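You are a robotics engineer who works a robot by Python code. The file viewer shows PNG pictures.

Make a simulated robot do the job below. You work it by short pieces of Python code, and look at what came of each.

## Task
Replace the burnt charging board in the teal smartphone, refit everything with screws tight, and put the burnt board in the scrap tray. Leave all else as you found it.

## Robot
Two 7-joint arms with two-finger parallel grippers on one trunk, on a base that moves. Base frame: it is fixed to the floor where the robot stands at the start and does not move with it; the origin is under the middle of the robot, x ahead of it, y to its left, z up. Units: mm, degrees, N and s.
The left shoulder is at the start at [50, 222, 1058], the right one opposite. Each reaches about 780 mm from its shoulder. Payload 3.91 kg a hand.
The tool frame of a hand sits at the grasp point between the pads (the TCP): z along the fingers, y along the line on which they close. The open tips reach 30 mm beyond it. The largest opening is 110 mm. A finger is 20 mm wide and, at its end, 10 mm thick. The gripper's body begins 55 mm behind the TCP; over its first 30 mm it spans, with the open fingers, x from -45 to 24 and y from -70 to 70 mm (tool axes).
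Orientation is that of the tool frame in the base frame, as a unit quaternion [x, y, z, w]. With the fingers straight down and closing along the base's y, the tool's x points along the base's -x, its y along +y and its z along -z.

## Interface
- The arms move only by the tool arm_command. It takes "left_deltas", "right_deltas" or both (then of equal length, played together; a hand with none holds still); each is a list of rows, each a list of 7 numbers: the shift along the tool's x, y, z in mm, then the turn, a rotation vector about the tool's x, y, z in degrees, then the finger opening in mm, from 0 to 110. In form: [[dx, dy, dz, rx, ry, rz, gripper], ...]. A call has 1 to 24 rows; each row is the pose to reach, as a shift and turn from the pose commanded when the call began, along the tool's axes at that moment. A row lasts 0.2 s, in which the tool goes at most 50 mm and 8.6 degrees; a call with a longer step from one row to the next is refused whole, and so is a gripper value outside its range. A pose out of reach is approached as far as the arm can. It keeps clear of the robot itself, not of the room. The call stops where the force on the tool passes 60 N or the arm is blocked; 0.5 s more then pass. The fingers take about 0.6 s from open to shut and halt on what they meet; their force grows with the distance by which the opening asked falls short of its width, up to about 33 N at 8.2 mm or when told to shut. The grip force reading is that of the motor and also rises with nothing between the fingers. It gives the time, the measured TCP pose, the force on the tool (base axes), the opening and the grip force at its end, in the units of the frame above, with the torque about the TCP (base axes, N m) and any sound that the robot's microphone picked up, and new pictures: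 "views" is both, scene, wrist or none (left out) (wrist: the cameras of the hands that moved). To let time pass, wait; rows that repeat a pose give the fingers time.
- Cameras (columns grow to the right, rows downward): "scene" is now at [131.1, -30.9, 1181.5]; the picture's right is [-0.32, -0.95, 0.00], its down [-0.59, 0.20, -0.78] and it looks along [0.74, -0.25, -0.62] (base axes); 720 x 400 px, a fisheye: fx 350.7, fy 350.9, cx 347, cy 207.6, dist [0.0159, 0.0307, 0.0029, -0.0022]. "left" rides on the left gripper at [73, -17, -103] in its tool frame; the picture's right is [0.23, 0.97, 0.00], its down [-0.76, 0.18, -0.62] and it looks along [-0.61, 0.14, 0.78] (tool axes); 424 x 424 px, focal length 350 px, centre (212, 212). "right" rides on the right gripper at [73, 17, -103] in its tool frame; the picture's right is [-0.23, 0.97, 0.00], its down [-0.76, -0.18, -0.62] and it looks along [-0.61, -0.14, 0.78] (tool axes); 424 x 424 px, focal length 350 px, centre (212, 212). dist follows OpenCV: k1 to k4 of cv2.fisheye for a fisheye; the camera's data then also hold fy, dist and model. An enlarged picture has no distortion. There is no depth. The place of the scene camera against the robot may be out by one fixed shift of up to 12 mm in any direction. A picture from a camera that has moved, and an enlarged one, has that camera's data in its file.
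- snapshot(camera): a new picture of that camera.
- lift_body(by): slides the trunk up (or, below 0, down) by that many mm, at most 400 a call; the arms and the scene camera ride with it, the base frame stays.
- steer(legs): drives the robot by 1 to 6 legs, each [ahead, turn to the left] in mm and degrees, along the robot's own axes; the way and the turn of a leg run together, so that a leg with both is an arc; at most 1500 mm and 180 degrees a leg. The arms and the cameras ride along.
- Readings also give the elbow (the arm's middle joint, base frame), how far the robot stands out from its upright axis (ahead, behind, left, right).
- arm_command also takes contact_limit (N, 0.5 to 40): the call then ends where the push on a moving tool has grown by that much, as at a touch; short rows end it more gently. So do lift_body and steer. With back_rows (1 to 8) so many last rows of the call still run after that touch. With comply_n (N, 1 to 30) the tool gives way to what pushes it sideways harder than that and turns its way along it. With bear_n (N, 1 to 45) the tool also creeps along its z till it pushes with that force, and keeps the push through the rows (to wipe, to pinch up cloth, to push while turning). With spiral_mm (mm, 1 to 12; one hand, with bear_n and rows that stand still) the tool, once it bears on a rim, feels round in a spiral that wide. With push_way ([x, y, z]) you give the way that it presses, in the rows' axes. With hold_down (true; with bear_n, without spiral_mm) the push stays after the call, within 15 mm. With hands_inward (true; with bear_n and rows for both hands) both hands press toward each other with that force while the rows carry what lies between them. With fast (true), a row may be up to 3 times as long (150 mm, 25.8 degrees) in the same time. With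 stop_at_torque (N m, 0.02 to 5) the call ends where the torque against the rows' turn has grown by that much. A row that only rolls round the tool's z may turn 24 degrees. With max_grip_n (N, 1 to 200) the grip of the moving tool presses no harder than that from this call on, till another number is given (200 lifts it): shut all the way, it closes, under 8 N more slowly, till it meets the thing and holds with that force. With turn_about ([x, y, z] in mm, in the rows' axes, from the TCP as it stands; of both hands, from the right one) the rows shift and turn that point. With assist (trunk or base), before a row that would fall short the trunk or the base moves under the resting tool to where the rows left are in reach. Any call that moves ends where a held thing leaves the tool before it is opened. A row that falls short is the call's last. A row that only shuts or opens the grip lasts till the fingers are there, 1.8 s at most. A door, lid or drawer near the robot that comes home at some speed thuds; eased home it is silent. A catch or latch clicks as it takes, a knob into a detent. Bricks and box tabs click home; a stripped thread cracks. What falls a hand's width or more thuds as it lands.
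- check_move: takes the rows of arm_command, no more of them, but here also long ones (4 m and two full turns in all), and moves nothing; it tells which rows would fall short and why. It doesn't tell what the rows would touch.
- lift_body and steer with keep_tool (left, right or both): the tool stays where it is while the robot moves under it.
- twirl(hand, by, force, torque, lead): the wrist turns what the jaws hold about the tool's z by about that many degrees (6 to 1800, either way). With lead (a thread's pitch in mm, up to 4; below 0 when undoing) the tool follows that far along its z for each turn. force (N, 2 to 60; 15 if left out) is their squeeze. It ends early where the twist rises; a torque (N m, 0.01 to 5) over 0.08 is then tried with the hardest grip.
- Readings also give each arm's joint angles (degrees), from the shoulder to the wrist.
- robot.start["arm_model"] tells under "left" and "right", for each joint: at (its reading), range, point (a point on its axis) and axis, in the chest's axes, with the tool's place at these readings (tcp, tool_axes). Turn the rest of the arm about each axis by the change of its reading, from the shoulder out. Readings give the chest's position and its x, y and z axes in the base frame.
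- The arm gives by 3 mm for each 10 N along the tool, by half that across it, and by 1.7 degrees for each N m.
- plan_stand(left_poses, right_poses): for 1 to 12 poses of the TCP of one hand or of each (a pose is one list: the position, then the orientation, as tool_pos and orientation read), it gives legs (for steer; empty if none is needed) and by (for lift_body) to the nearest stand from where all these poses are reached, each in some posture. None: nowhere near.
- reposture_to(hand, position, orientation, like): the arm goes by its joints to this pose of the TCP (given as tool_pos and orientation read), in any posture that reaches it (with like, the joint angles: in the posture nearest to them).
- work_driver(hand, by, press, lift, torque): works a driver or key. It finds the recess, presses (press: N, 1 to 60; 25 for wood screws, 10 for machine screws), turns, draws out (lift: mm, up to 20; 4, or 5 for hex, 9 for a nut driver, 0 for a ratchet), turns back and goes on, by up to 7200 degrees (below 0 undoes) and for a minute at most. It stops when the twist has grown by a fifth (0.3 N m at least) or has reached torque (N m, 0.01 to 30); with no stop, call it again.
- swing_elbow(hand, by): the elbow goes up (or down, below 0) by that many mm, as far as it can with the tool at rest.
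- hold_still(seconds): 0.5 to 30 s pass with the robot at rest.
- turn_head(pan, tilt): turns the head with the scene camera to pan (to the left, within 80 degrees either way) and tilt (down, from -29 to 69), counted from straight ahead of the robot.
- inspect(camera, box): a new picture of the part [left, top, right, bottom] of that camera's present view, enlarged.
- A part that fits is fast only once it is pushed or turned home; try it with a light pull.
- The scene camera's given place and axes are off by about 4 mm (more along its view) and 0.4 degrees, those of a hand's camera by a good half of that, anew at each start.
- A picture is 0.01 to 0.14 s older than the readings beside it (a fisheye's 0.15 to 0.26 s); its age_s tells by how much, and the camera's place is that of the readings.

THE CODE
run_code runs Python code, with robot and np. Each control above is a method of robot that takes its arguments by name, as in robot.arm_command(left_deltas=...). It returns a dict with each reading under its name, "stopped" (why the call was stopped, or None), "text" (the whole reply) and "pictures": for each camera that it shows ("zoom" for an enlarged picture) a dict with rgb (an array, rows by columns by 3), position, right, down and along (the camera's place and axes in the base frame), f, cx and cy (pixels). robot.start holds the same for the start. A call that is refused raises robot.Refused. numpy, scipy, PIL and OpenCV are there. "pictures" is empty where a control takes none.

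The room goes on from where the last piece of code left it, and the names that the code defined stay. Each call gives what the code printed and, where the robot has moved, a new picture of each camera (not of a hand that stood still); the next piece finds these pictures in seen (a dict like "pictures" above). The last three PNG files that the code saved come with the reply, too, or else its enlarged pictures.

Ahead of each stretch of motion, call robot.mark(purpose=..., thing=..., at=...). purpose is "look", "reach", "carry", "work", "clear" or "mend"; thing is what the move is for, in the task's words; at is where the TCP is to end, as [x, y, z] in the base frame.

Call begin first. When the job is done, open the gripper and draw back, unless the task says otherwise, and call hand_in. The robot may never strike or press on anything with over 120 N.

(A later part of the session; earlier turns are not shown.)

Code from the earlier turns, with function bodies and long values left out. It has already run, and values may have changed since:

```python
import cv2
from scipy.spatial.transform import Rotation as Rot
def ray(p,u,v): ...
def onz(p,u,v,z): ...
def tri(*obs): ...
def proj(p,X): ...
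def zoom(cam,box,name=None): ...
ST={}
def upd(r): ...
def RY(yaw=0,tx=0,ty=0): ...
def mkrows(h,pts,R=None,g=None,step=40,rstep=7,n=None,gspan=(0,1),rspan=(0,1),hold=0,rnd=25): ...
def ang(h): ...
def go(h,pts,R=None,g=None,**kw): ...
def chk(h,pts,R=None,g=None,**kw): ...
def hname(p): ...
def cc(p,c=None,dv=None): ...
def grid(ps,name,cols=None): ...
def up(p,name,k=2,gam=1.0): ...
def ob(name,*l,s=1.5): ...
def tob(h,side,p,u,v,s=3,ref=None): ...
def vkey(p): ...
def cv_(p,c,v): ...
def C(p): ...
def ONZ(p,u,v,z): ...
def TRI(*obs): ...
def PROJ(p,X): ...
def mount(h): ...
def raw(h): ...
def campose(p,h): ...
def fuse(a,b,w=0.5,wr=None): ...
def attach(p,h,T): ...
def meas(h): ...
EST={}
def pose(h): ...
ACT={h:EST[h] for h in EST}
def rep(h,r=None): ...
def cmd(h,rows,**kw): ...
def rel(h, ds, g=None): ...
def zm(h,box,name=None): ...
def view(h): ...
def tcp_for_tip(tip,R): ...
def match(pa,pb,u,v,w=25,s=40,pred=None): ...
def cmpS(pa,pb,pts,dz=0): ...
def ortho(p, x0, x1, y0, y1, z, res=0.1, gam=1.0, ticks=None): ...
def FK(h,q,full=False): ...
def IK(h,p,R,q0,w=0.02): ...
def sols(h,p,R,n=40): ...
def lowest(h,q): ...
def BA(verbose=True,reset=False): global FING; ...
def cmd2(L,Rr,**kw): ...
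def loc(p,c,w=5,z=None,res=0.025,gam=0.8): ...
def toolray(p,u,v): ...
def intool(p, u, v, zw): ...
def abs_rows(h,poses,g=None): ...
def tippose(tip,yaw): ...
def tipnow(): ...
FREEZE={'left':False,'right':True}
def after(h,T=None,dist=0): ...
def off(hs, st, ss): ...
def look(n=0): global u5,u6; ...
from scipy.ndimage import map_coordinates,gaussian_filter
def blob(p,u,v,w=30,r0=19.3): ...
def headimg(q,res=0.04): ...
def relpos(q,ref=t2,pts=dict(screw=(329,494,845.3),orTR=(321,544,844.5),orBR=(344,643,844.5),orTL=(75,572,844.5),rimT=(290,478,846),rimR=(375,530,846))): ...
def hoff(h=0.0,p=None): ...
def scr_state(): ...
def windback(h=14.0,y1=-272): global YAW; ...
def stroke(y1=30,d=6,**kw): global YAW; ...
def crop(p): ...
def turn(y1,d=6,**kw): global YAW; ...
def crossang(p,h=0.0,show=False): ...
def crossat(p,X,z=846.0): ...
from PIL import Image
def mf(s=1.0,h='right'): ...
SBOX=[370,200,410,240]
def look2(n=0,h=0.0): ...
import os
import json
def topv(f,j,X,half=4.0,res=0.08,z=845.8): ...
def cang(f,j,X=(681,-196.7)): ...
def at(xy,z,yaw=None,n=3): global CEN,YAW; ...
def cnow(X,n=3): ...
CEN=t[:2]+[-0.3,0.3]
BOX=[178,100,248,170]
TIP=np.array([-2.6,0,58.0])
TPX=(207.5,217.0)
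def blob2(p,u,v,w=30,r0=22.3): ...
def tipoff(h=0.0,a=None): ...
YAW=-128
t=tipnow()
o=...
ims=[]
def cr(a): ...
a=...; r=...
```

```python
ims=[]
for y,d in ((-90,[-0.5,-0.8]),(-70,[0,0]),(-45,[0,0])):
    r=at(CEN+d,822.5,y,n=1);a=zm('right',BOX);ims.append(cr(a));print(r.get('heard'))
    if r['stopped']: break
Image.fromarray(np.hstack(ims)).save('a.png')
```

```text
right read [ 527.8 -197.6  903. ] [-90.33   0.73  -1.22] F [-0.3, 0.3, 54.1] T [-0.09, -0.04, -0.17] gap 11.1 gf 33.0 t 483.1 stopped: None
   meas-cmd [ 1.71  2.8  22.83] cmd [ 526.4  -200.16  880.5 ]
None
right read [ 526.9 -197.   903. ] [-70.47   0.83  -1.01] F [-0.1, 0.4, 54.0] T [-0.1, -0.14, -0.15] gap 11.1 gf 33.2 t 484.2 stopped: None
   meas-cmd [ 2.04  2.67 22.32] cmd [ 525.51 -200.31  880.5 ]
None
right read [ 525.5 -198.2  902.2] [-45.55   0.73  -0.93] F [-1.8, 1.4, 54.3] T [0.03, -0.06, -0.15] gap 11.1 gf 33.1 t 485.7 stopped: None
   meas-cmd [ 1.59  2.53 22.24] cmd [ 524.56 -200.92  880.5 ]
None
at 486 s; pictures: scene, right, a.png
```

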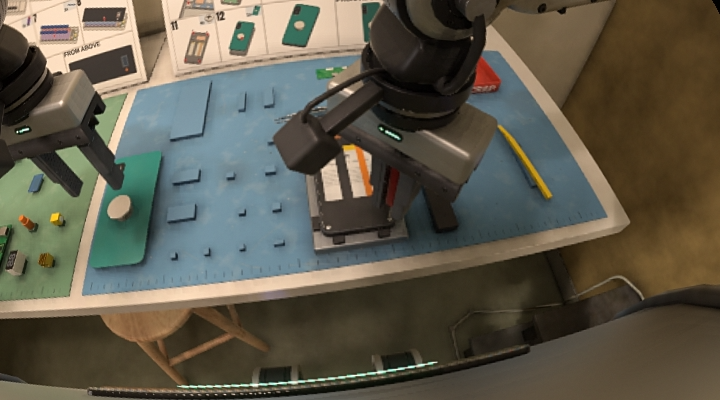

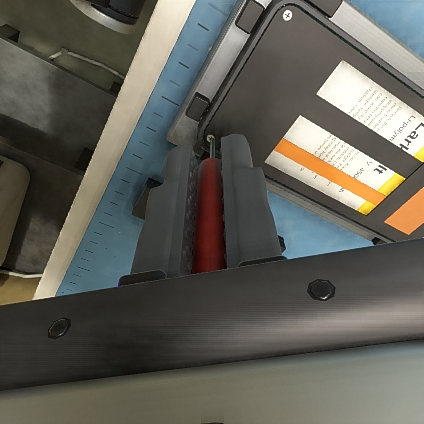

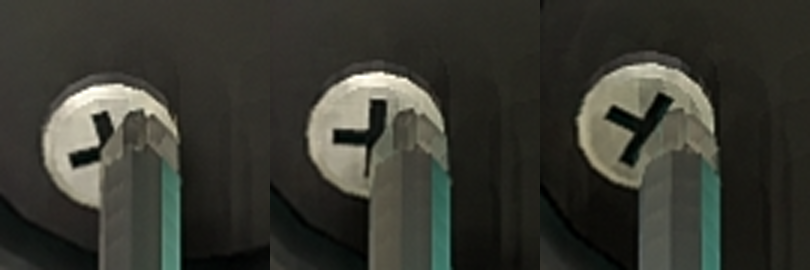

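```python
r=cmd('right',abs_rows('right',[tippose([CEN[0]+dx,CEN[1]+dy,z],YAW) for dx,dy,z in ((0.5,0.8,830),(1,1.6,838),(1.5,2.4,845),(1.5,2.4,850),(1.5,2.4,853),(1.5,2.4,853))]))
def cnow(X,n=2):
    out=[]
    for i in range(n):
        a=zm('right',BOX);f=sorted([f for f in os.listdir('pics') if f.endswith('_zoom.png')],key=lambda f:int(f.split('_')[0]))[-1]
        out.append(cang(f,json.load(open('pics/'+f[:-4]+'.json')),X)[0])
    return np.round(out,2),a
c,a=cnow((528.4,-199.5));print(c);up(a,'a',2)
```

```text
right read [ 526.4 -199.6  909. ] [-45.03   0.19   0.17] F [-0.1, -0.7, -0.4] T [0.02, -0.02, -0.01] gap 11.1 gf 33.2 t 487.6 stopped: None
   meas-cmd [ 0.6  -1.42 -1.61] est [ 526.36 -199.24  910.18] [-45.     0.05   0.07]
[2.87 2.88]
at 488 s; pictures: scene, right, a.png
```

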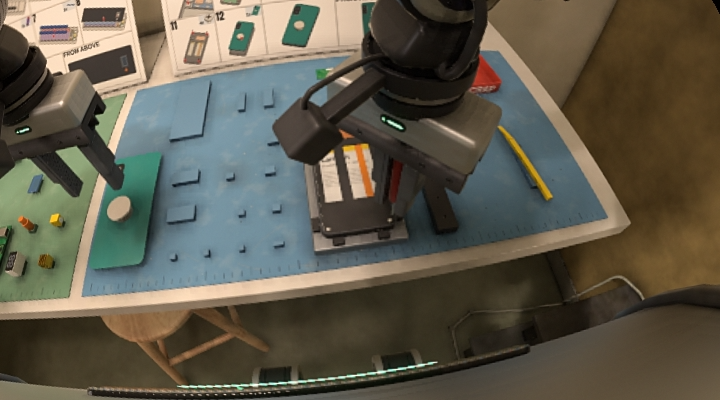

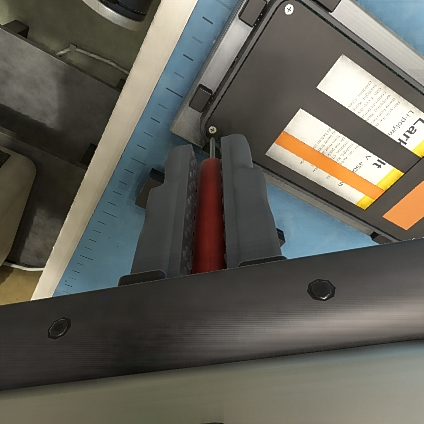

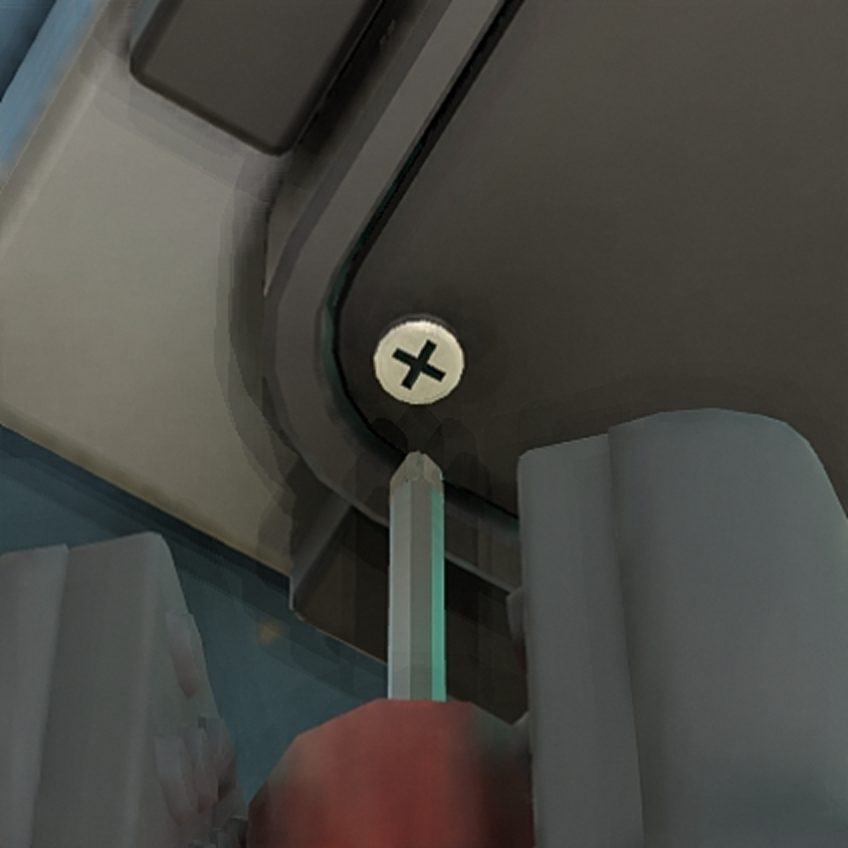

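```python
TIP=np.array([-2.9,0,56.4]);TPX=(208.0,230.0)
def tp(tip,yaw,tx=0,ty=0):
    R=RY(yaw,tx,ty);return np.array(tip,float)-R.apply(TIP),R
t=tipnow();print(t);o,a=tipoff(7.0);print(o)
S0=t[:2]-o;print('screw in command frame',S0)
seq=[tp([*(S0+[1.2,0]),z],YAW,0,ty) for z,ty in zip((853,853,852,851,849.5,848.5,848.5),(3,9,15,19,20,20,20))]
rows=abs_rows('right',seq);print(robot.check_move(right_deltas=rows)['text'])
robot.mark(purpose='work',thing='screw',at=list(map(float,seq[-1][0])))
r=cmd('right',rows);a=zm('right',BOX);b=zm('scene',SBOX)
grid([cv2.resize(a['rgb'],(720,720),interpolation=cv2.INTER_CUBIC),b['rgb']],'a')
```

```text
[ 528.34 -201.24  853.78]
[ 0.6  -1.01]
screw in command frame [ 527.75 -200.23]
every row is in reach
right read [ 547.2 -199.4  902.8] [-44.85   0.31  20.06] F [0.2, 0.2, -0.3] T [0.03, -0.01, 0.04] gap 11.1 gf 33.3 t 489.8 stopped: None
   meas-cmd [ 0.56 -0.76  0.08] est [ 546.51 -198.45  902.23] [-44.95   0.1   20.  ]
at 490 s; pictures: scene, right, a.png
```

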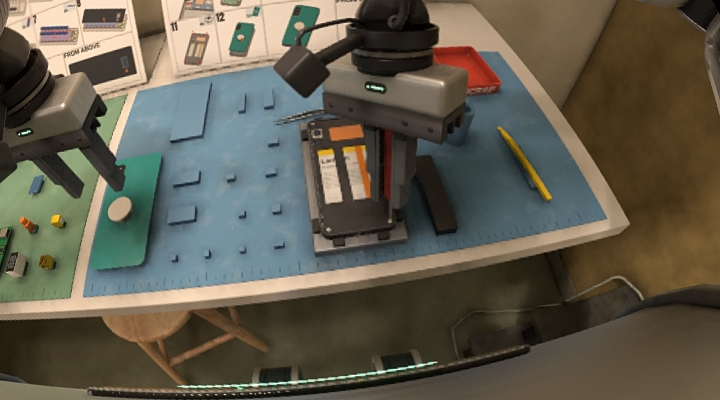

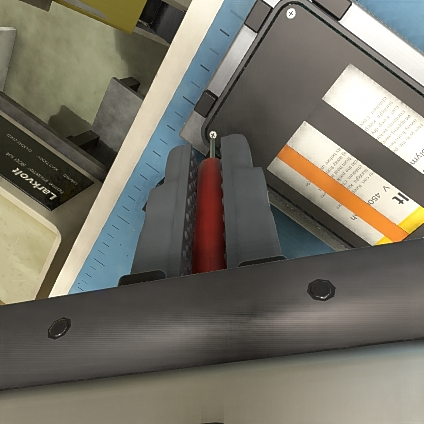

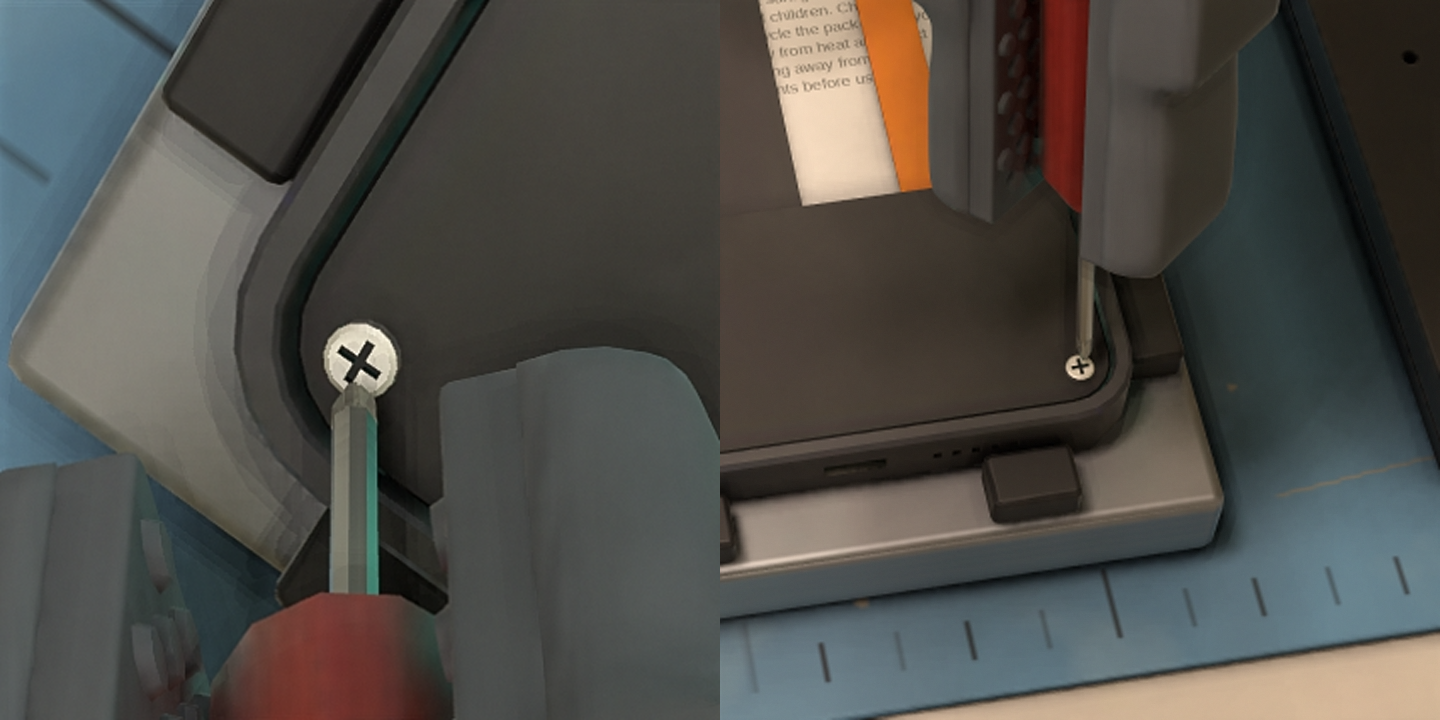

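```python
t=tipnow();print(t)
P=t[:2]+[0.2,0.7]
def att(xy,z,n=3,ty=20):
    r=cmd('right',abs_rows('right',[tp([*xy,z],YAW,0,ty)]*n));return r
ims=[]
r=att(P,846.6);o,a=tipoff();print('   off',o);ims.append(cr(a))
P=P+[0,-o[1]*0.8]
r=att(P,844.3);o,a=tipoff();print('   off',o);ims.append(cr(a))
for k in range(8):
    P=P+[-0.4,-o[1]*0.3]
    r=att(P,844.3);o,a=tipoff();print('   off',o);ims.append(cr(a))
    if o[0]<-1.0: break
while len(ims)%5: ims.append(ims[0]*0)
Image.fromarray(np.vstack([np.hstack(ims[i:i+5]) for i in range(0,len(ims),5)])).save('a.png')
```

```text
[ 529.15 -200.4   848.52]
right read [ 546.8 -197.6  900.1] [-44.85   0.31  20.06] F [0.2, -0.5, 0.0] T [0.02, 0.01, -0.02] gap 11.1 gf 33.4 t 490.5 stopped: None
   > left_mean force: [-0.42, 0.33, 0.16]
   > right_mean force: [-0.15, -0.07, 0.34]
   meas-cmd [ 0.18 -0.75  0.33] cmd [ 546.71 -197.65  900.3 ]
   off [0.84 0.12]
right read [ 546.9 -197.5  899.9] [-44.95   0.32  20.05] F [-0.6, -0.1, 5.0] T [-0.03, 0.07, 0.0] gap 11.1 gf 33.1 t 491.2 stopped: None
   > left_mean force: [0.53, -0.32, 0.03]
   > right_mean force: [-0.1, -0.22, 4.4]
   meas-cmd [ 0.28 -0.6   2.37] cmd [ 546.71 -197.74  898.  ]
   off [0.85 0.15]
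right read [ 546.9 -197.5  899.9] [-44.95   0.32  20.05] F [0.3, -0.7, 4.9] T [-0.06, 0.11, 0.0] gap 11.1 gf 32.9 t 491.9 stopped: None
   > left_mean force: [-0.13, -0.14, -0.06]
   > right_mean force: [0.19, 0.14, 4.57]
   meas-cmd [ 0.73 -0.56  2.38] cmd [ 546.31 -197.79  898.  ]
   off [0.84 0.17]
right read [ 546.7 -197.4  899.9] [-44.88   0.12  19.9 ] F [1.5, 0.2, 5.1] T [-0.06, 0.02, -0.03] gap 11.1 gf 33.0 t 492.6 stopped: None
   > left_mean force: [0.22, 0.01, -0.1]
   > right_mean force: [1.47, -0.69, 5.23]
   meas-cmd [ 0.88 -0.39  2.4 ] cmd [ 545.91 -197.84  898.  ]
   off [0.79 0.19]
right read [ 546.5 -197.4  899.9] [-44.86   0.22  19.85] F [1.3, -1.4, 4.8] T [-0.04, 0.0, 0.0] gap 11.1 gf 33.0 t 493.3 stopped: None
   > left_mean force: [-0.28, 0.01, -0.33]
   > right_mean force: [1.27, -0.51, 4.72]
   meas-cmd [ 1.11 -0.34  2.4 ] cmd [ 545.51 -197.89  898.  ]
   off [0.77 0.19]
right read [ 546.6 -198.4  901.5] [-44.94   0.39  19.91] F [1.1, 0.2, 3.9] T [-0.01, 0.01, -0.04] gap 11.1 gf 33.3 t 494.0 stopped: None
   > left_mean force: [-0.18, 0.09, -0.17]
   > right_mean force: [1.49, 0.9, 4.4]
   meas-cmd [ 1.48 -0.53  2.86] cmd [ 545.11 -197.95  898.  ]
   off [0.58 0.07]
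right read [ 546.4 -198.2  901.5] [-44.96   0.28  19.95] F [1.2, -0.4, 4.5] T [-0.05, 0.01, 0.01] gap 11.1 gf 32.3 t 494.7 stopped: None
   > left_mean force: [-0.21, -0.27, -0.47]
   > right_mean force: [1.33, -0.02, 5.39]
   meas-cmd [ 1.69 -0.29  3.12] cmd [ 544.71 -197.97  898.  ]
   off [0.44 0.13]
right read [ 546.3 -198.2  901.5] [-44.96   0.28  19.95] F [1.1, -0.4, 4.5] T [-0.02, 0.01, 0.04] gap 11.1 gf 33.0 t 495.4 stopped: None
   > left_mean force: [0.28, 0.16, -0.11]
   > right_mean force: [1.71, -0.45, 5.17]
   meas-cmd [ 2.03 -0.21  3.12] cmd [ 544.31 -198.01  898.  ]
   off [0.39 0.12]
right read [ 544.9 -198.4  899.9] [-44.85   0.26  19.96] F [1.1, 0.3, 2.2] T [0.02, 0.02, -0.02] gap 11.1 gf 32.6 t 496.1 stopped: None
   > left_mean force: [-0.29, -0.28, 0.06]
   > right_mean force: [0.53, 1.07, 2.78]
   meas-cmd [ 0.87 -0.38  2.09] cmd [ 543.91 -198.05  898.  ]
   off [-0.5  -0.36]
right read [ 544.  -198.6  901. ] [-44.85   0.26  19.96] F [0.0, 0.2, 2.5] T [-0.03, -0.03, -0.03] gap 11.1 gf 32.5 t 496.8 stopped: None
   > left_mean force: [0.36, 0.12, 0.33]
   > right_mean force: [1.1, 0.04, 2.34]
   meas-cmd [ 0.19 -0.93  2.51] cmd [ 543.51 -197.94  898.  ]
   off [-1.05 -0.28]
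at 497 s; pictures: scene, a.png
```

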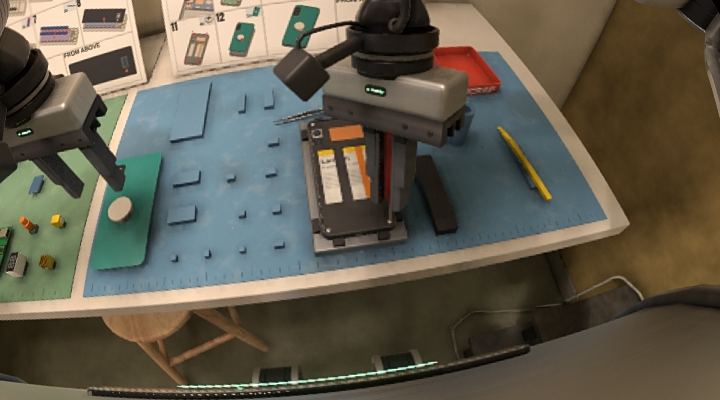

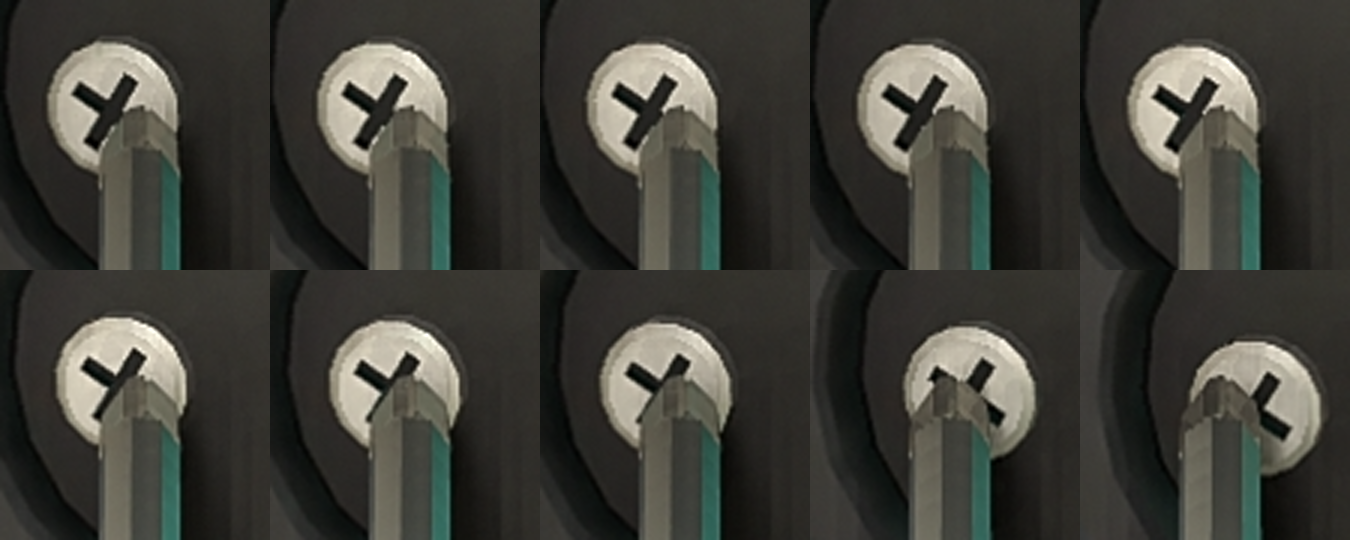

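```python
robot.mark(purpose='clear',thing='screwdriver',at=[610,-325,975])
p0=pose('right')[0]
r=go('right',[p0+[3,0,25],[610,-325,975]],RY(-20,0,0),rspan=(0.15,1));YAW=-20
NL=np.array([527.4,-136.5,845.8]);GF=44.0
CF=np.array([-10,-GF/2,30.])
def Rf(yaw,ph=15,th=18):
    return RY(yaw)*Rot.from_euler('x',ph,degrees=True)*Rot.from_euler('y',th,degrees=True)
for ph,th in((15,18),(-15,18),(15,-18),(-15,-18)):
    R=Rf(35,ph,th);print(ph,th,np.round(R.apply([[1,0,0],[0,1,0],[0,0,1]]),2).tolist())
print(ST['left_joint angles'],pose('left')[0])
```

```text
right read [ 609.6 -326.8  975.9] [-19.81   0.     0.  ] F [0.1, 0.4, 0.4] T [-0.03, 0.0, -0.01] gap 11.1 gf 33.4 t 498.8 stopped: None
   meas-cmd [ 0.26 -1.14  0.92] est [ 610.09 -325.39  975.31] [-19.93   0.02   0.01]
15 18 [[-0.82, -0.48, 0.3], [-0.55, 0.79, -0.26], [-0.11, -0.38, -0.92]]
-15 18 [[-0.73, -0.61, 0.3], [-0.55, 0.79, 0.26], [-0.39, 0.02, -0.92]]
15 -18 [[-0.73, -0.61, -0.3], [-0.55, 0.79, -0.26], [0.39, -0.02, -0.92]]
-15 -18 [[-0.82, -0.48, -0.3], [-0.55, 0.79, 0.26], [0.11, 0.38, -0.92]]
[95.5, 65.9, -83.6, 129.6, -81.9, 96.9, -115.0] [588.02 113.87 919.12]
at 499 s; pictures: scene, right
```

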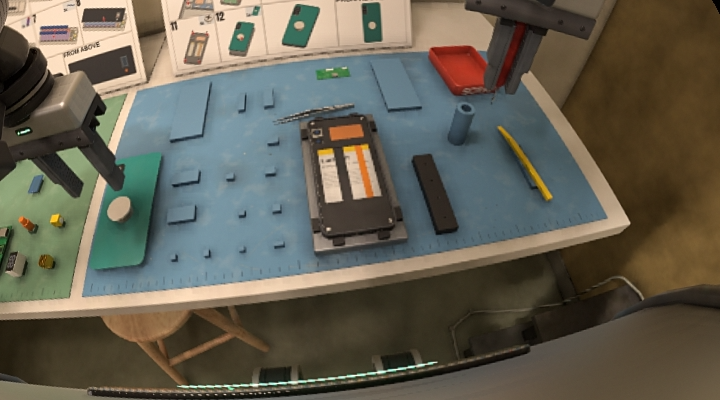

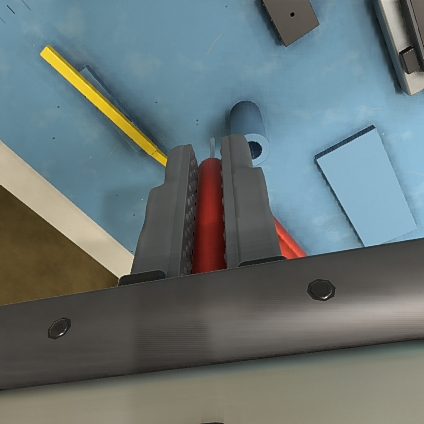

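```python
def fp(c,yaw,ph=15,th=18):
    R=Rf(yaw,ph,th);return np.array(c,float)-R.apply(CF),R
LY=32
p1,R1=fp(NL+[0,0,5],LY);print(p1)
pts=[p1+[8,25,35],p1+[0,0,14],p1]
chk('left',pts,R1,GF,rspan=(0,0.85),gspan=(0,0.5))
print(robot.check_move(left_deltas=abs_rows('left',[fp(NL,LY),fp(NL-[0,0,6],LY+35)],GF))['text'])
robot.mark(purpose='reach',thing='screw',at=list(map(float,p1)))
r=go('left',pts,R1,GF,rspan=(0,0.85),gspan=(0,0.5),hold=2,step=30)
a=view('left');b=zm('scene',[305,205,353,253])
grid([cv2.resize(a['rgb'],(720,720),interpolation=cv2.INTER_CUBIC),b['rgb']],'a')
```

```text
[ 511.6  -111.67  875.65]
every row is in reach
every row is in reach
left read [ 510.  -113.5  873.7] [ 27.9  -21.78   8.14] F [-0.1, -0.5, -0.1] T [-0.02, 0.01, -0.02] gap 44.4 gf 0.0 t 501.6 stopped: None
   > left_mean force: [0.12, -0.03, -0.25]
   > right_mean force: [0.23, -0.02, -0.16]
   meas-cmd [-0.17 -1.58 -1.54] est [ 511.52 -112.38  874.95] [ 27.99 -21.82   8.15]
at 502 s; pictures: scene, left, a.png
```

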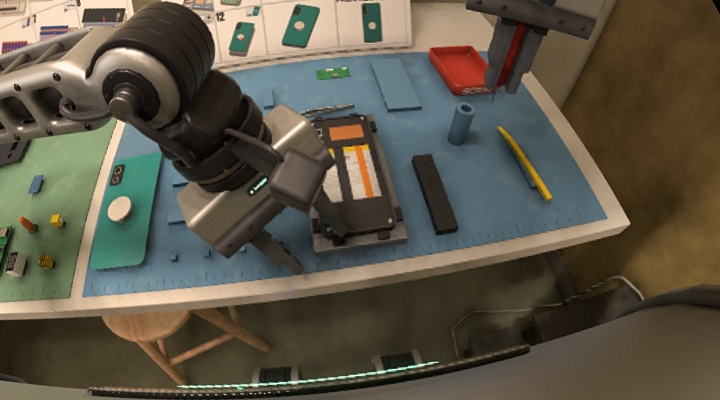

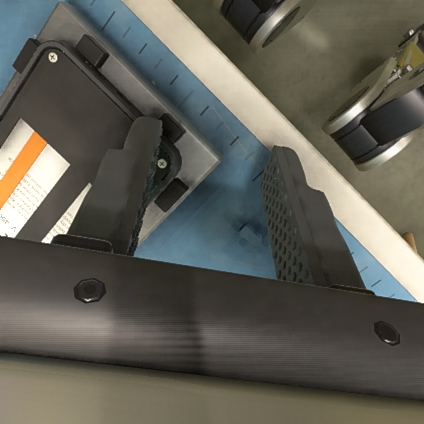

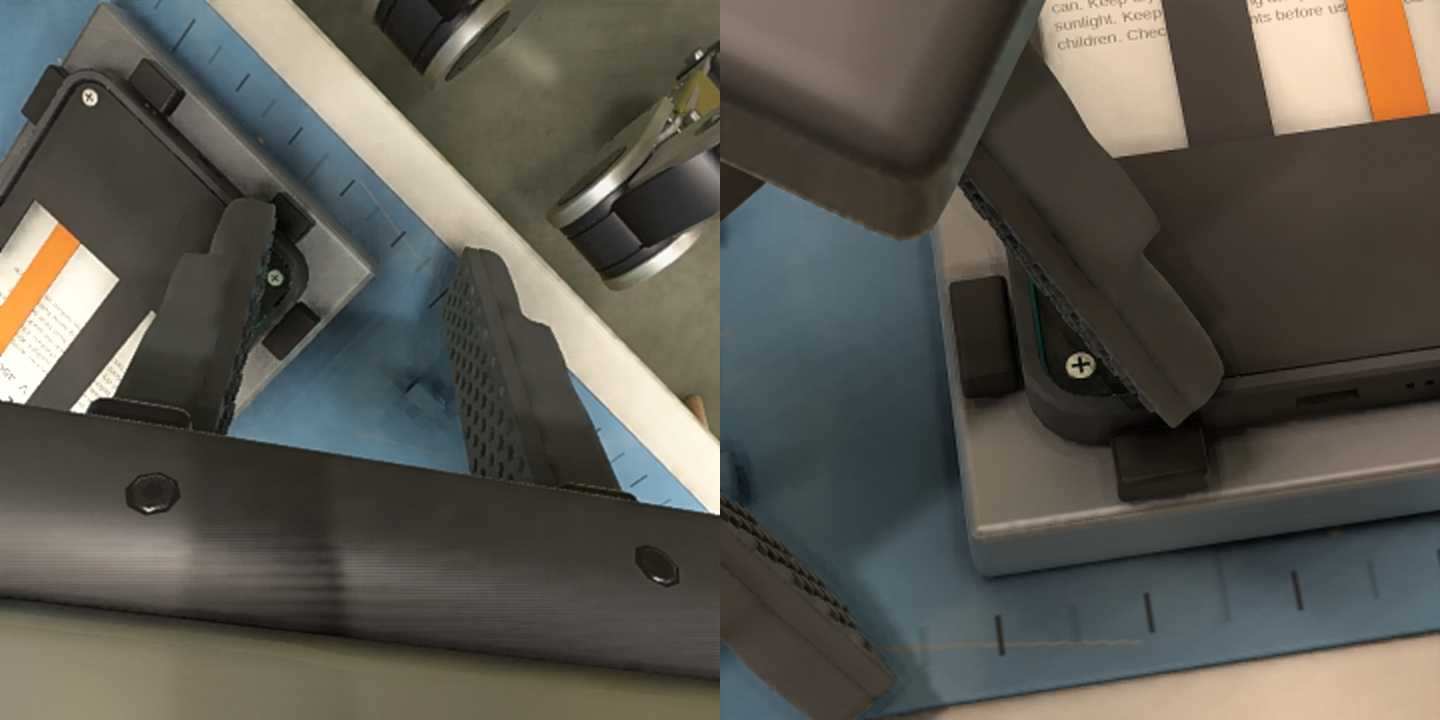

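```python
LB=[122,105,202,185]
def fview(name='a',draw=True):
    a=zm('left',LB);q=cc(a);p,R=ACT['left'];im=cv2.resize(a['rgb'],None,fx=2,fy=2,interpolation=cv2.INTER_CUBIC);im=(255*(im/255.)**0.6).astype(np.uint8)
    if draw:
      for c in ([-10,-22.2,30],[10,-22.2,30],[10,-25.7,30],[10,-22.2,20],[-10,-22.2,20]):
        u,v=proj(q,p+R.apply(c));cv2.circle(im,(int(2*u),int(2*v)),3,(255,0,0),-1)
      u,v=proj(q,NL);cv2.circle(im,(int(2*u),int(2*v)),3,(0,255,0),-1)
    Image.fromarray(im).save(name+'.png');return a
a=fview();print(ACT['left'][0],EST['left'][0])
```

```text
[ 511.52 -112.38  874.95] [ 511.52 -112.38  874.95]
at 502 s; pictures: a.png
```

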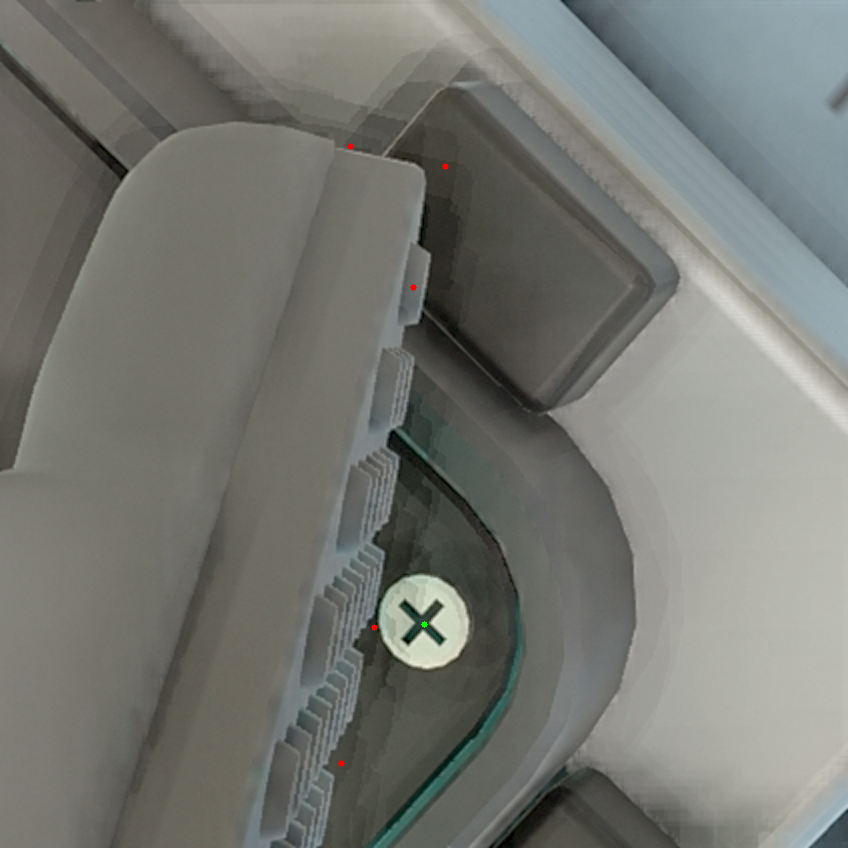

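```python
robot.mark(purpose='work',thing='screw',at=[511.3,-111.3,867])
FREEZE['left']=True
FC=NL[:2]+[-0.3,0.4]
r=cmd('left',abs_rows('left',[fp([*FC,z],LY) for z in (848.5,847,846,845,844,843,842)]),contact_limit=3)
print(pose('left')[0]+pose('left')[1].apply(CF))
a=fview();b=zm('scene',[305,205,353,253],'b')
```

```text
left read [ 509.9 -111.5  871.1] [ 27.9  -21.78   8.14] F [-0.6, 0.4, 0.7] T [-0.03, -0.03, 0.01] gap 44.4 gf 0.1 t 503.2 stopped: stopped in row 6 (left hand): the force on the tool changed by as much as was asked; the commanded pose now lies on the row's line, as far along as the tool got
   > stopped in row 6 (left hand): the force on the tool changed by as much as was asked; the commanded pose now lies on the row's line, as far along as the tool got
   est [ 510.86 -111.51  871.66]
[ 526.63 -136.35  846.8 ]
at 503 s; pictures: scene, left, a.png, b.png
```

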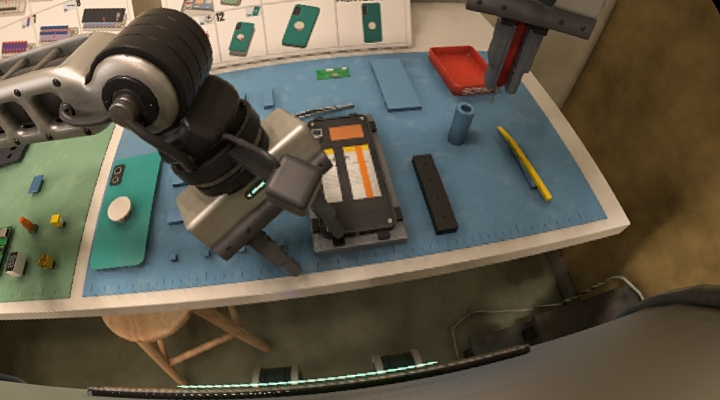

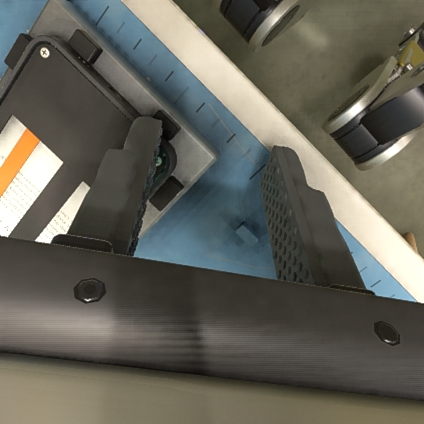

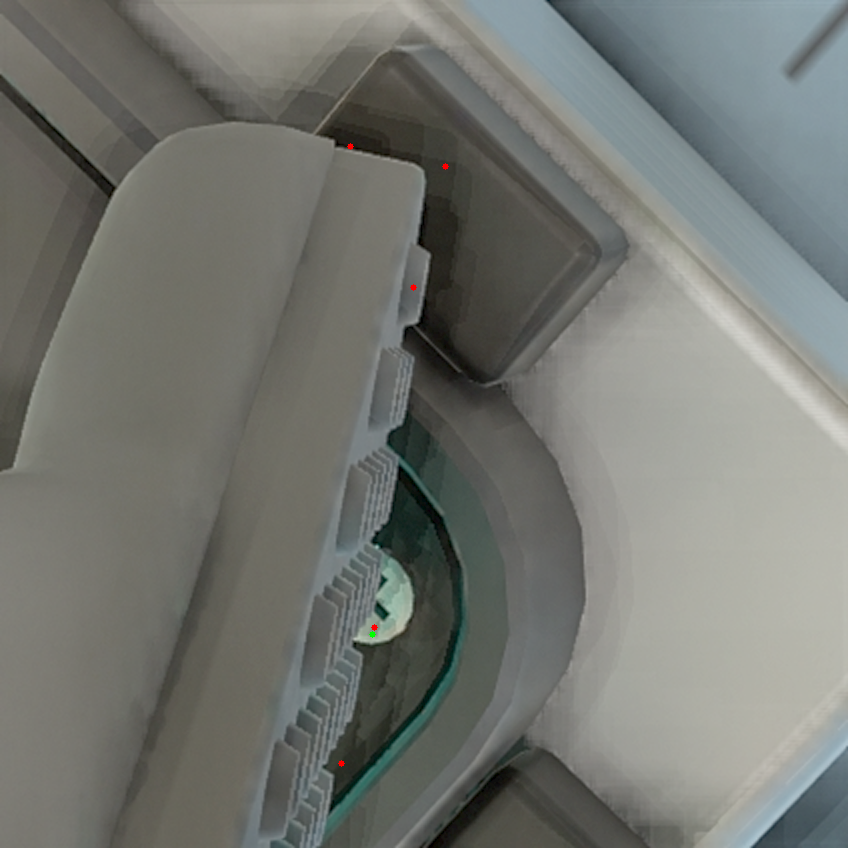

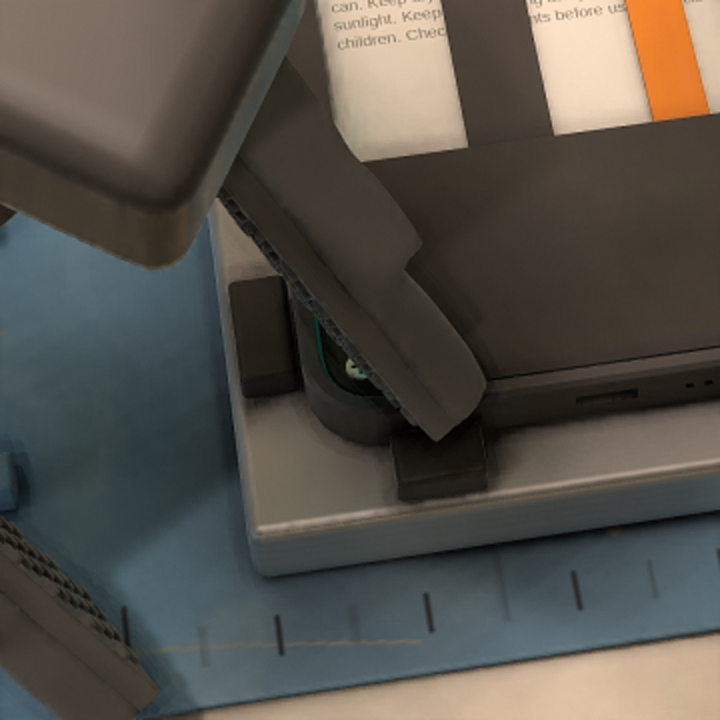

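```python
c=pose('left')[0]+pose('left')[1].apply(CF);FC=c[:2]+[-0.7,-0.4]
r=cmd('left',abs_rows('left',[fp([*FC,z],LY) for z in (846.6,845,843,841,841,841)]))
a=fview('a')
r=cmd('left',abs_rows('left',[fp([*FC,841],y) for y in np.linspace(LY,LY+12,5)[1:]]));LY+=12;print(r.get('heard'))
a=fview('b')
r=cmd('left',abs_rows('left',[fp([*FC,841],y) for y in np.linspace(LY,LY+12,5)[1:]]));LY+=12;print(r.get('heard'))
a=fview('c')
```

```text
left read [ 509.2 -111.2  869.1] [ 27.67 -22.29   7.93] F [-2.0, 2.5, 10.9] T [-0.24, -0.12, 0.0] gap 44.4 gf 0.3 t 504.5 stopped: None
   > left_mean force: [-1.05, 3.15, 11.18]
   > right_mean force: [0.03, -0.27, -0.5]
   meas-cmd [-0.5   0.87  4.17] cmd [ 510.13 -111.92  865.85]
left read [ 505.9 -115.   870.2] [ 40.68 -23.58   2.87] F [-1.5, 1.7, 11.7] T [-0.2, -0.23, 0.03] gap 44.4 gf 0.4 t 505.6 stopped: None
   meas-cmd [0.66 0.5  5.15] cmd [ 505.31 -115.75  865.85]
None
left read [ 502.2 -119.5  870.1] [ 53.83 -23.69  -2.35] F [0.1, 0.9, 10.9] T [-0.19, -0.29, 0.01] gap 44.7 gf 1.2 t 506.8 stopped: None
   meas-cmd [1.04 0.83 5.12] cmd [ 501.39 -120.49  865.85]
None
at 507 s; pictures: scene, left, a.png, b.png, c.png
```

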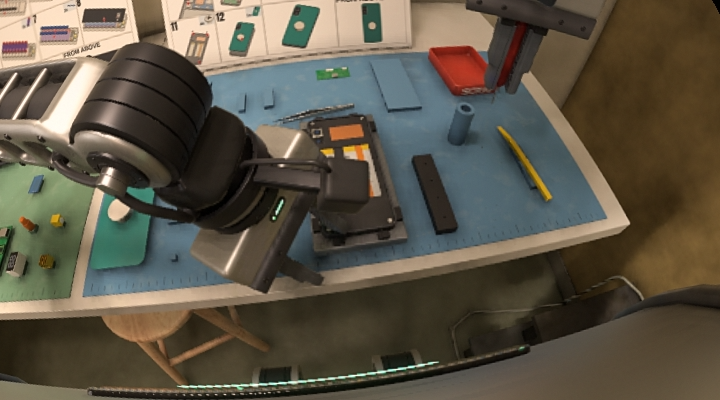

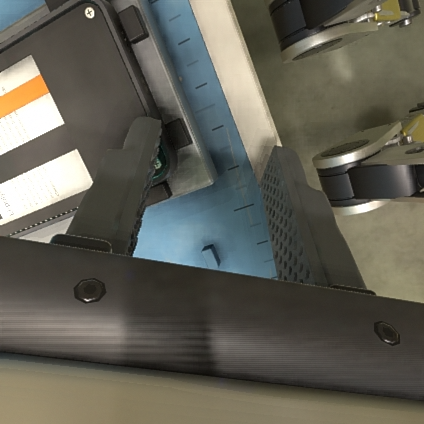

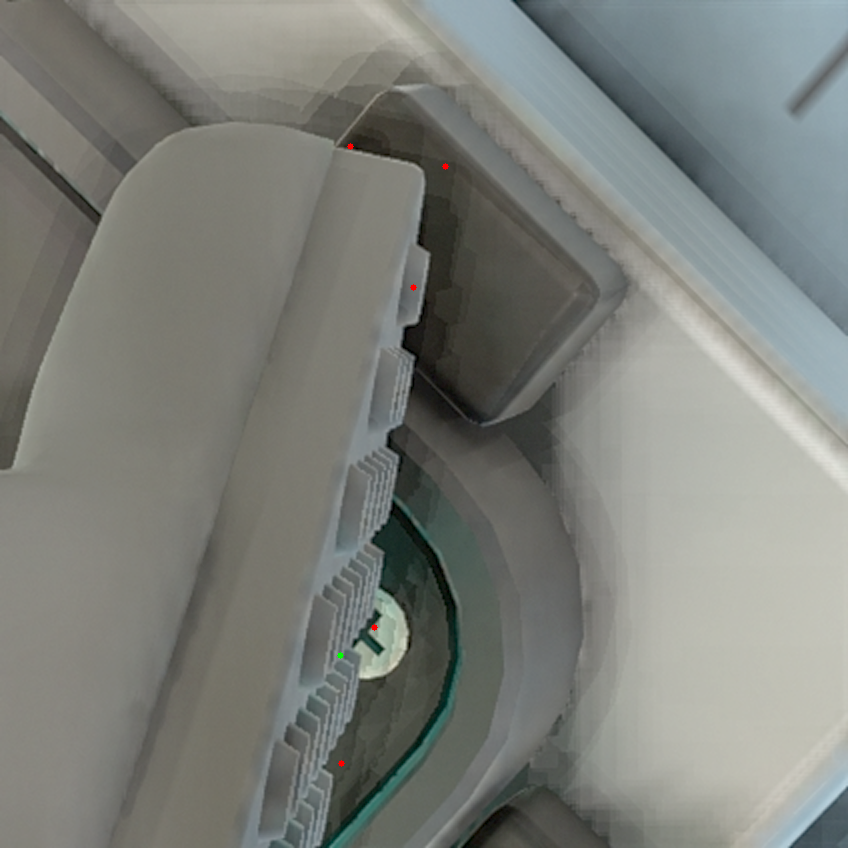

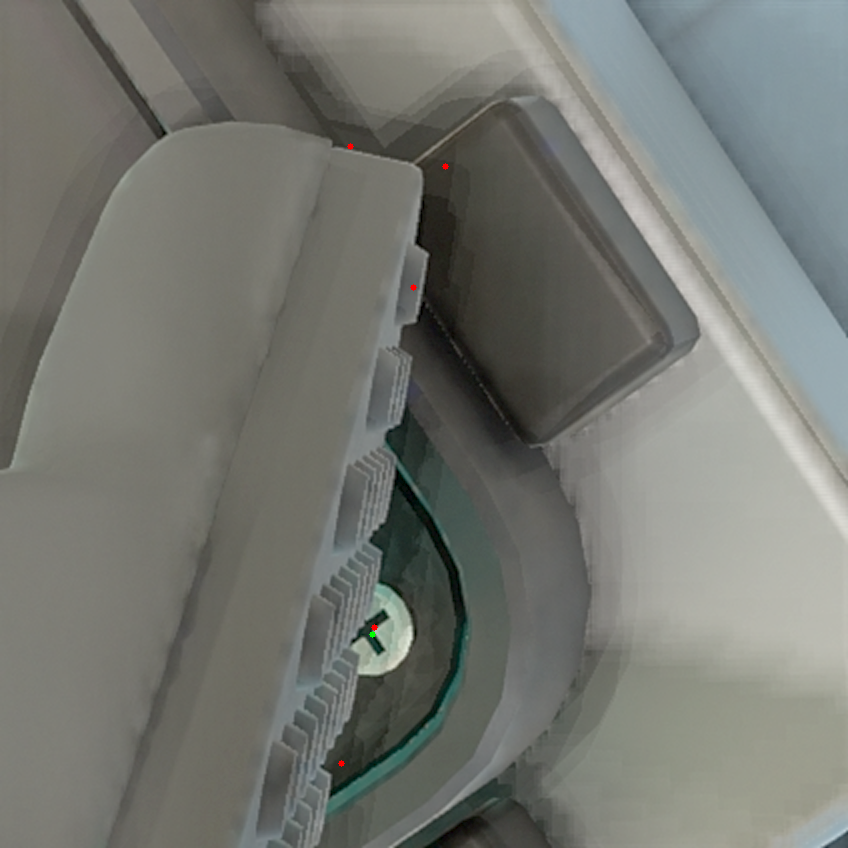

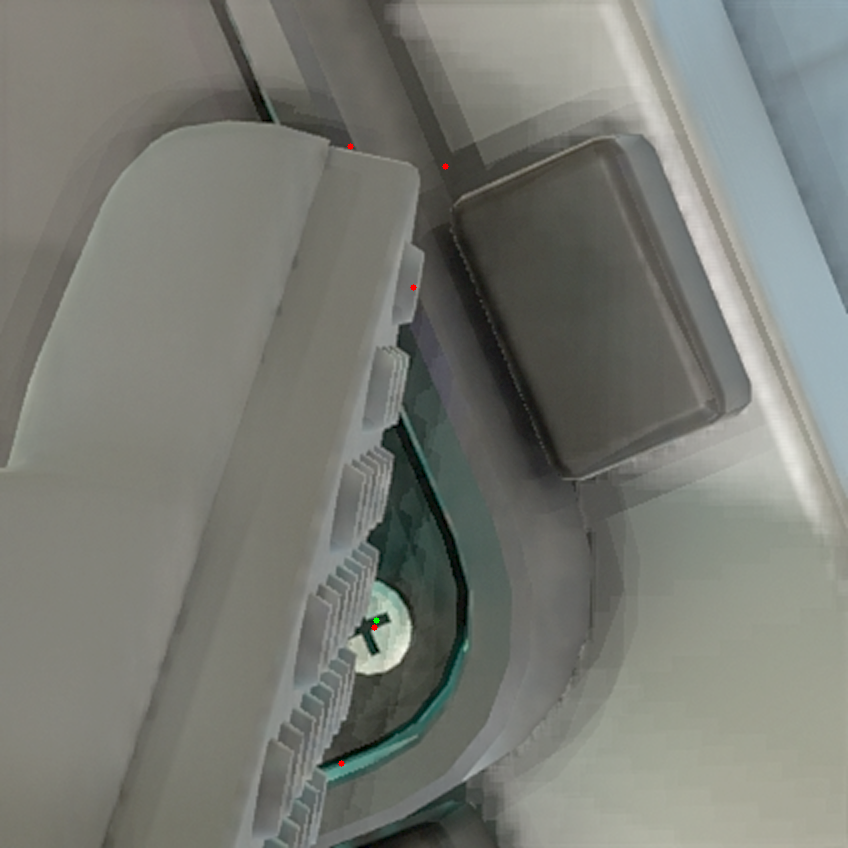

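```python
robot.mark(purpose='work',thing='screw',at=[508,-117,873])
def dvec(yaw): return np.array([-np.sin(np.radians(yaw)),np.cos(np.radians(yaw))])
def xvec(yaw): return np.array([-np.cos(np.radians(yaw)),-np.sin(np.radians(yaw))])
PH,TH=2,17
S=FC.copy()
P=S-dvec(42)*3.6-xvec(42)*0.6
seq=[fp([*FC,845.5],LY),fp([*FC,849],LY-2)]+[fp([*(FC+(P-FC)*k),850.5],LY-2-(LY-44)*k,15+(PH-15)*k,18+(TH-18)*k) for k in (0.3,0.65,1)]+[fp([*P,848],42,PH,TH)]*3
r=cmd('left',abs_rows('left',seq));LY=42
a=fview('a')
```

```text
left read [ 512.2 -122.4  878.8] [ 40.5  -12.71  11.8 ] F [-0.4, 0.1, -0.6] T [0.0, -0.01, -0.04] gap 44.2 gf 0.0 t 508.5 stopped: None
   > left_mean force: [0.02, 0.26, 0.09]
   > right_mean force: [-0.04, 0.35, 0.08]
   meas-cmd [ 0.61  0.44 -0.1 ] est [ 513.05 -122.17  878.77] [ 40.44 -12.7   11.63]
at 509 s; pictures: scene, left, a.png
```

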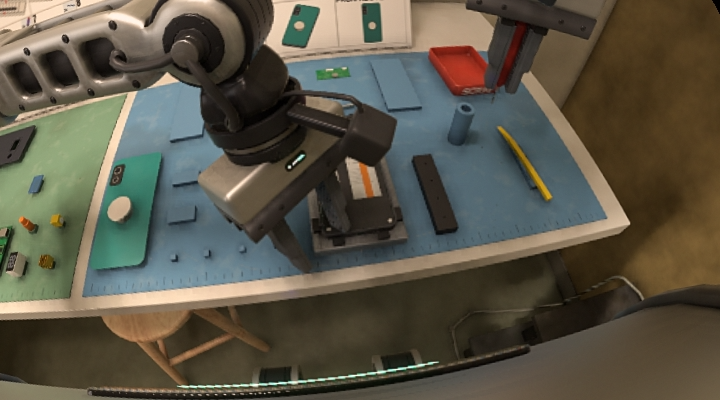

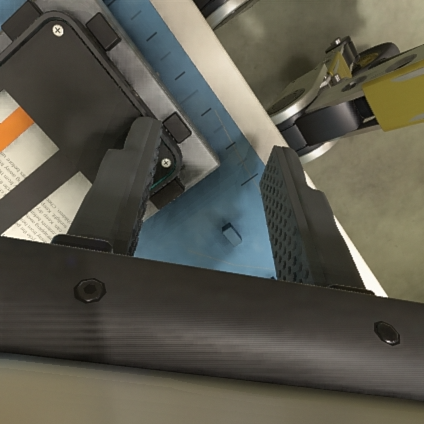

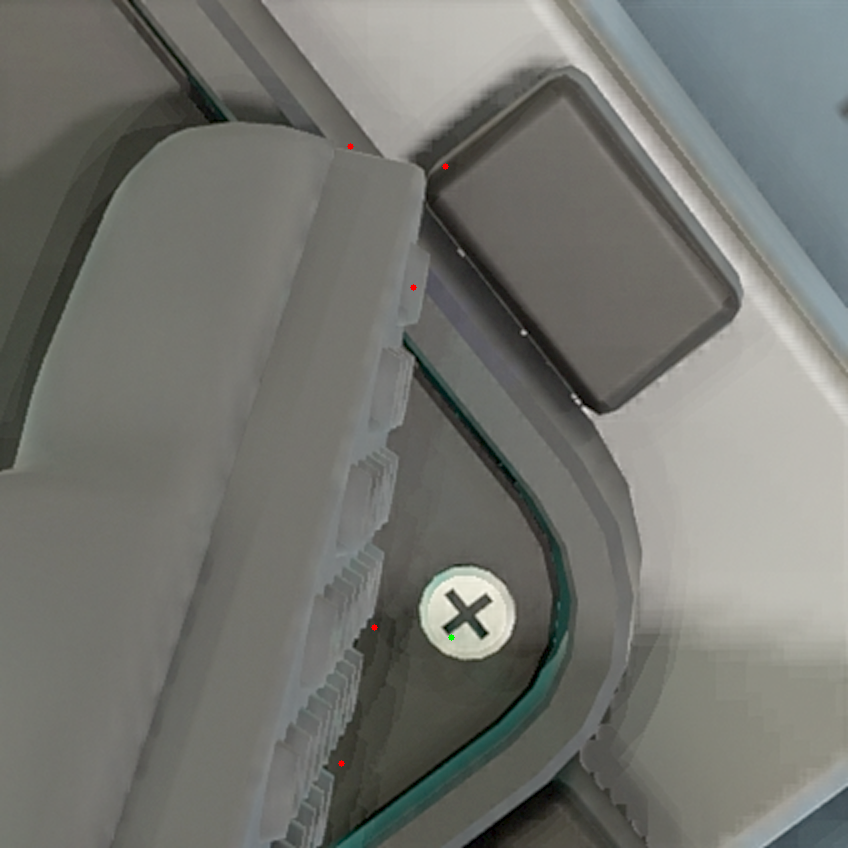

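```python
c=pose('left')[0]+pose('left')[1].apply(CF);P=c[:2]+dvec(42)*0.9+xvec(42)*0.2
def fgo(P,z,n=3,**kw): return cmd('left',abs_rows('left',[fp([*P,z],LY,PH,TH)]*n),**kw)
def fcrop(a): 
    im=cv2.resize(a['rgb'][235:385,140:300],None,fx=3,fy=3,interpolation=cv2.INTER_CUBIC);return (255*(im/255.)**0.6).astype(np.uint8)
ims=[];FA=[]
r=cmd('left',abs_rows('left',[fp([*P,z],LY,PH,TH) for z in (846.5,845,844,844,844)]));a=zm('left',LB);ims.append(fcrop(a));FA.append(a)
for k in range(2):
    P=P+dvec(42)*1.3;r=fgo(P,844);a=zm('left',LB);ims.append(fcrop(a));FA.append(a)
Image.fromarray(np.hstack(ims)).save('a.png')
```

```text
left read [ 511.3 -122.   876.5] [ 40.39 -12.88  11.63] F [0.0, 0.5, 3.6] T [-0.04, -0.05, 0.04] gap 44.2 gf 0.1 t 509.6 stopped: None
   > left_mean force: [-0.23, 0.23, 4.44]
   > right_mean force: [0.4, 0.27, -0.49]
   meas-cmd [-0.09 -0.58  1.53] cmd [ 512.25 -121.61  874.83]
left read [ 511.  -121.7  876.4] [ 40.42 -12.91  11.37] F [-0.3, -0.4, 4.3] T [-0.1, -0.09, -0.04] gap 44.6 gf 0.4 t 510.3 stopped: None
   > left_mean force: [0.56, -1.12, 4.2]
   > right_mean force: [-0.08, 0.22, -0.14]
   meas-cmd [-0.12 -1.05  1.22] cmd [ 511.38 -120.65  874.83]
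left read [ 511.  -120.8  875.4] [ 40.41 -13.13  11.29] F [2.2, -0.8, 5.8] T [-0.13, -0.15, 0.02] gap 44.7 gf 0.9 t 511.0 stopped: None
   > left_mean force: [1.6, -1.83, 4.73]
   > right_mean force: [0.09, -0.04, -0.18]
   meas-cmd [ 0.99 -1.05  0.91] cmd [ 510.51 -119.68  874.83]
at 511 s; pictures: scene, a.png
```

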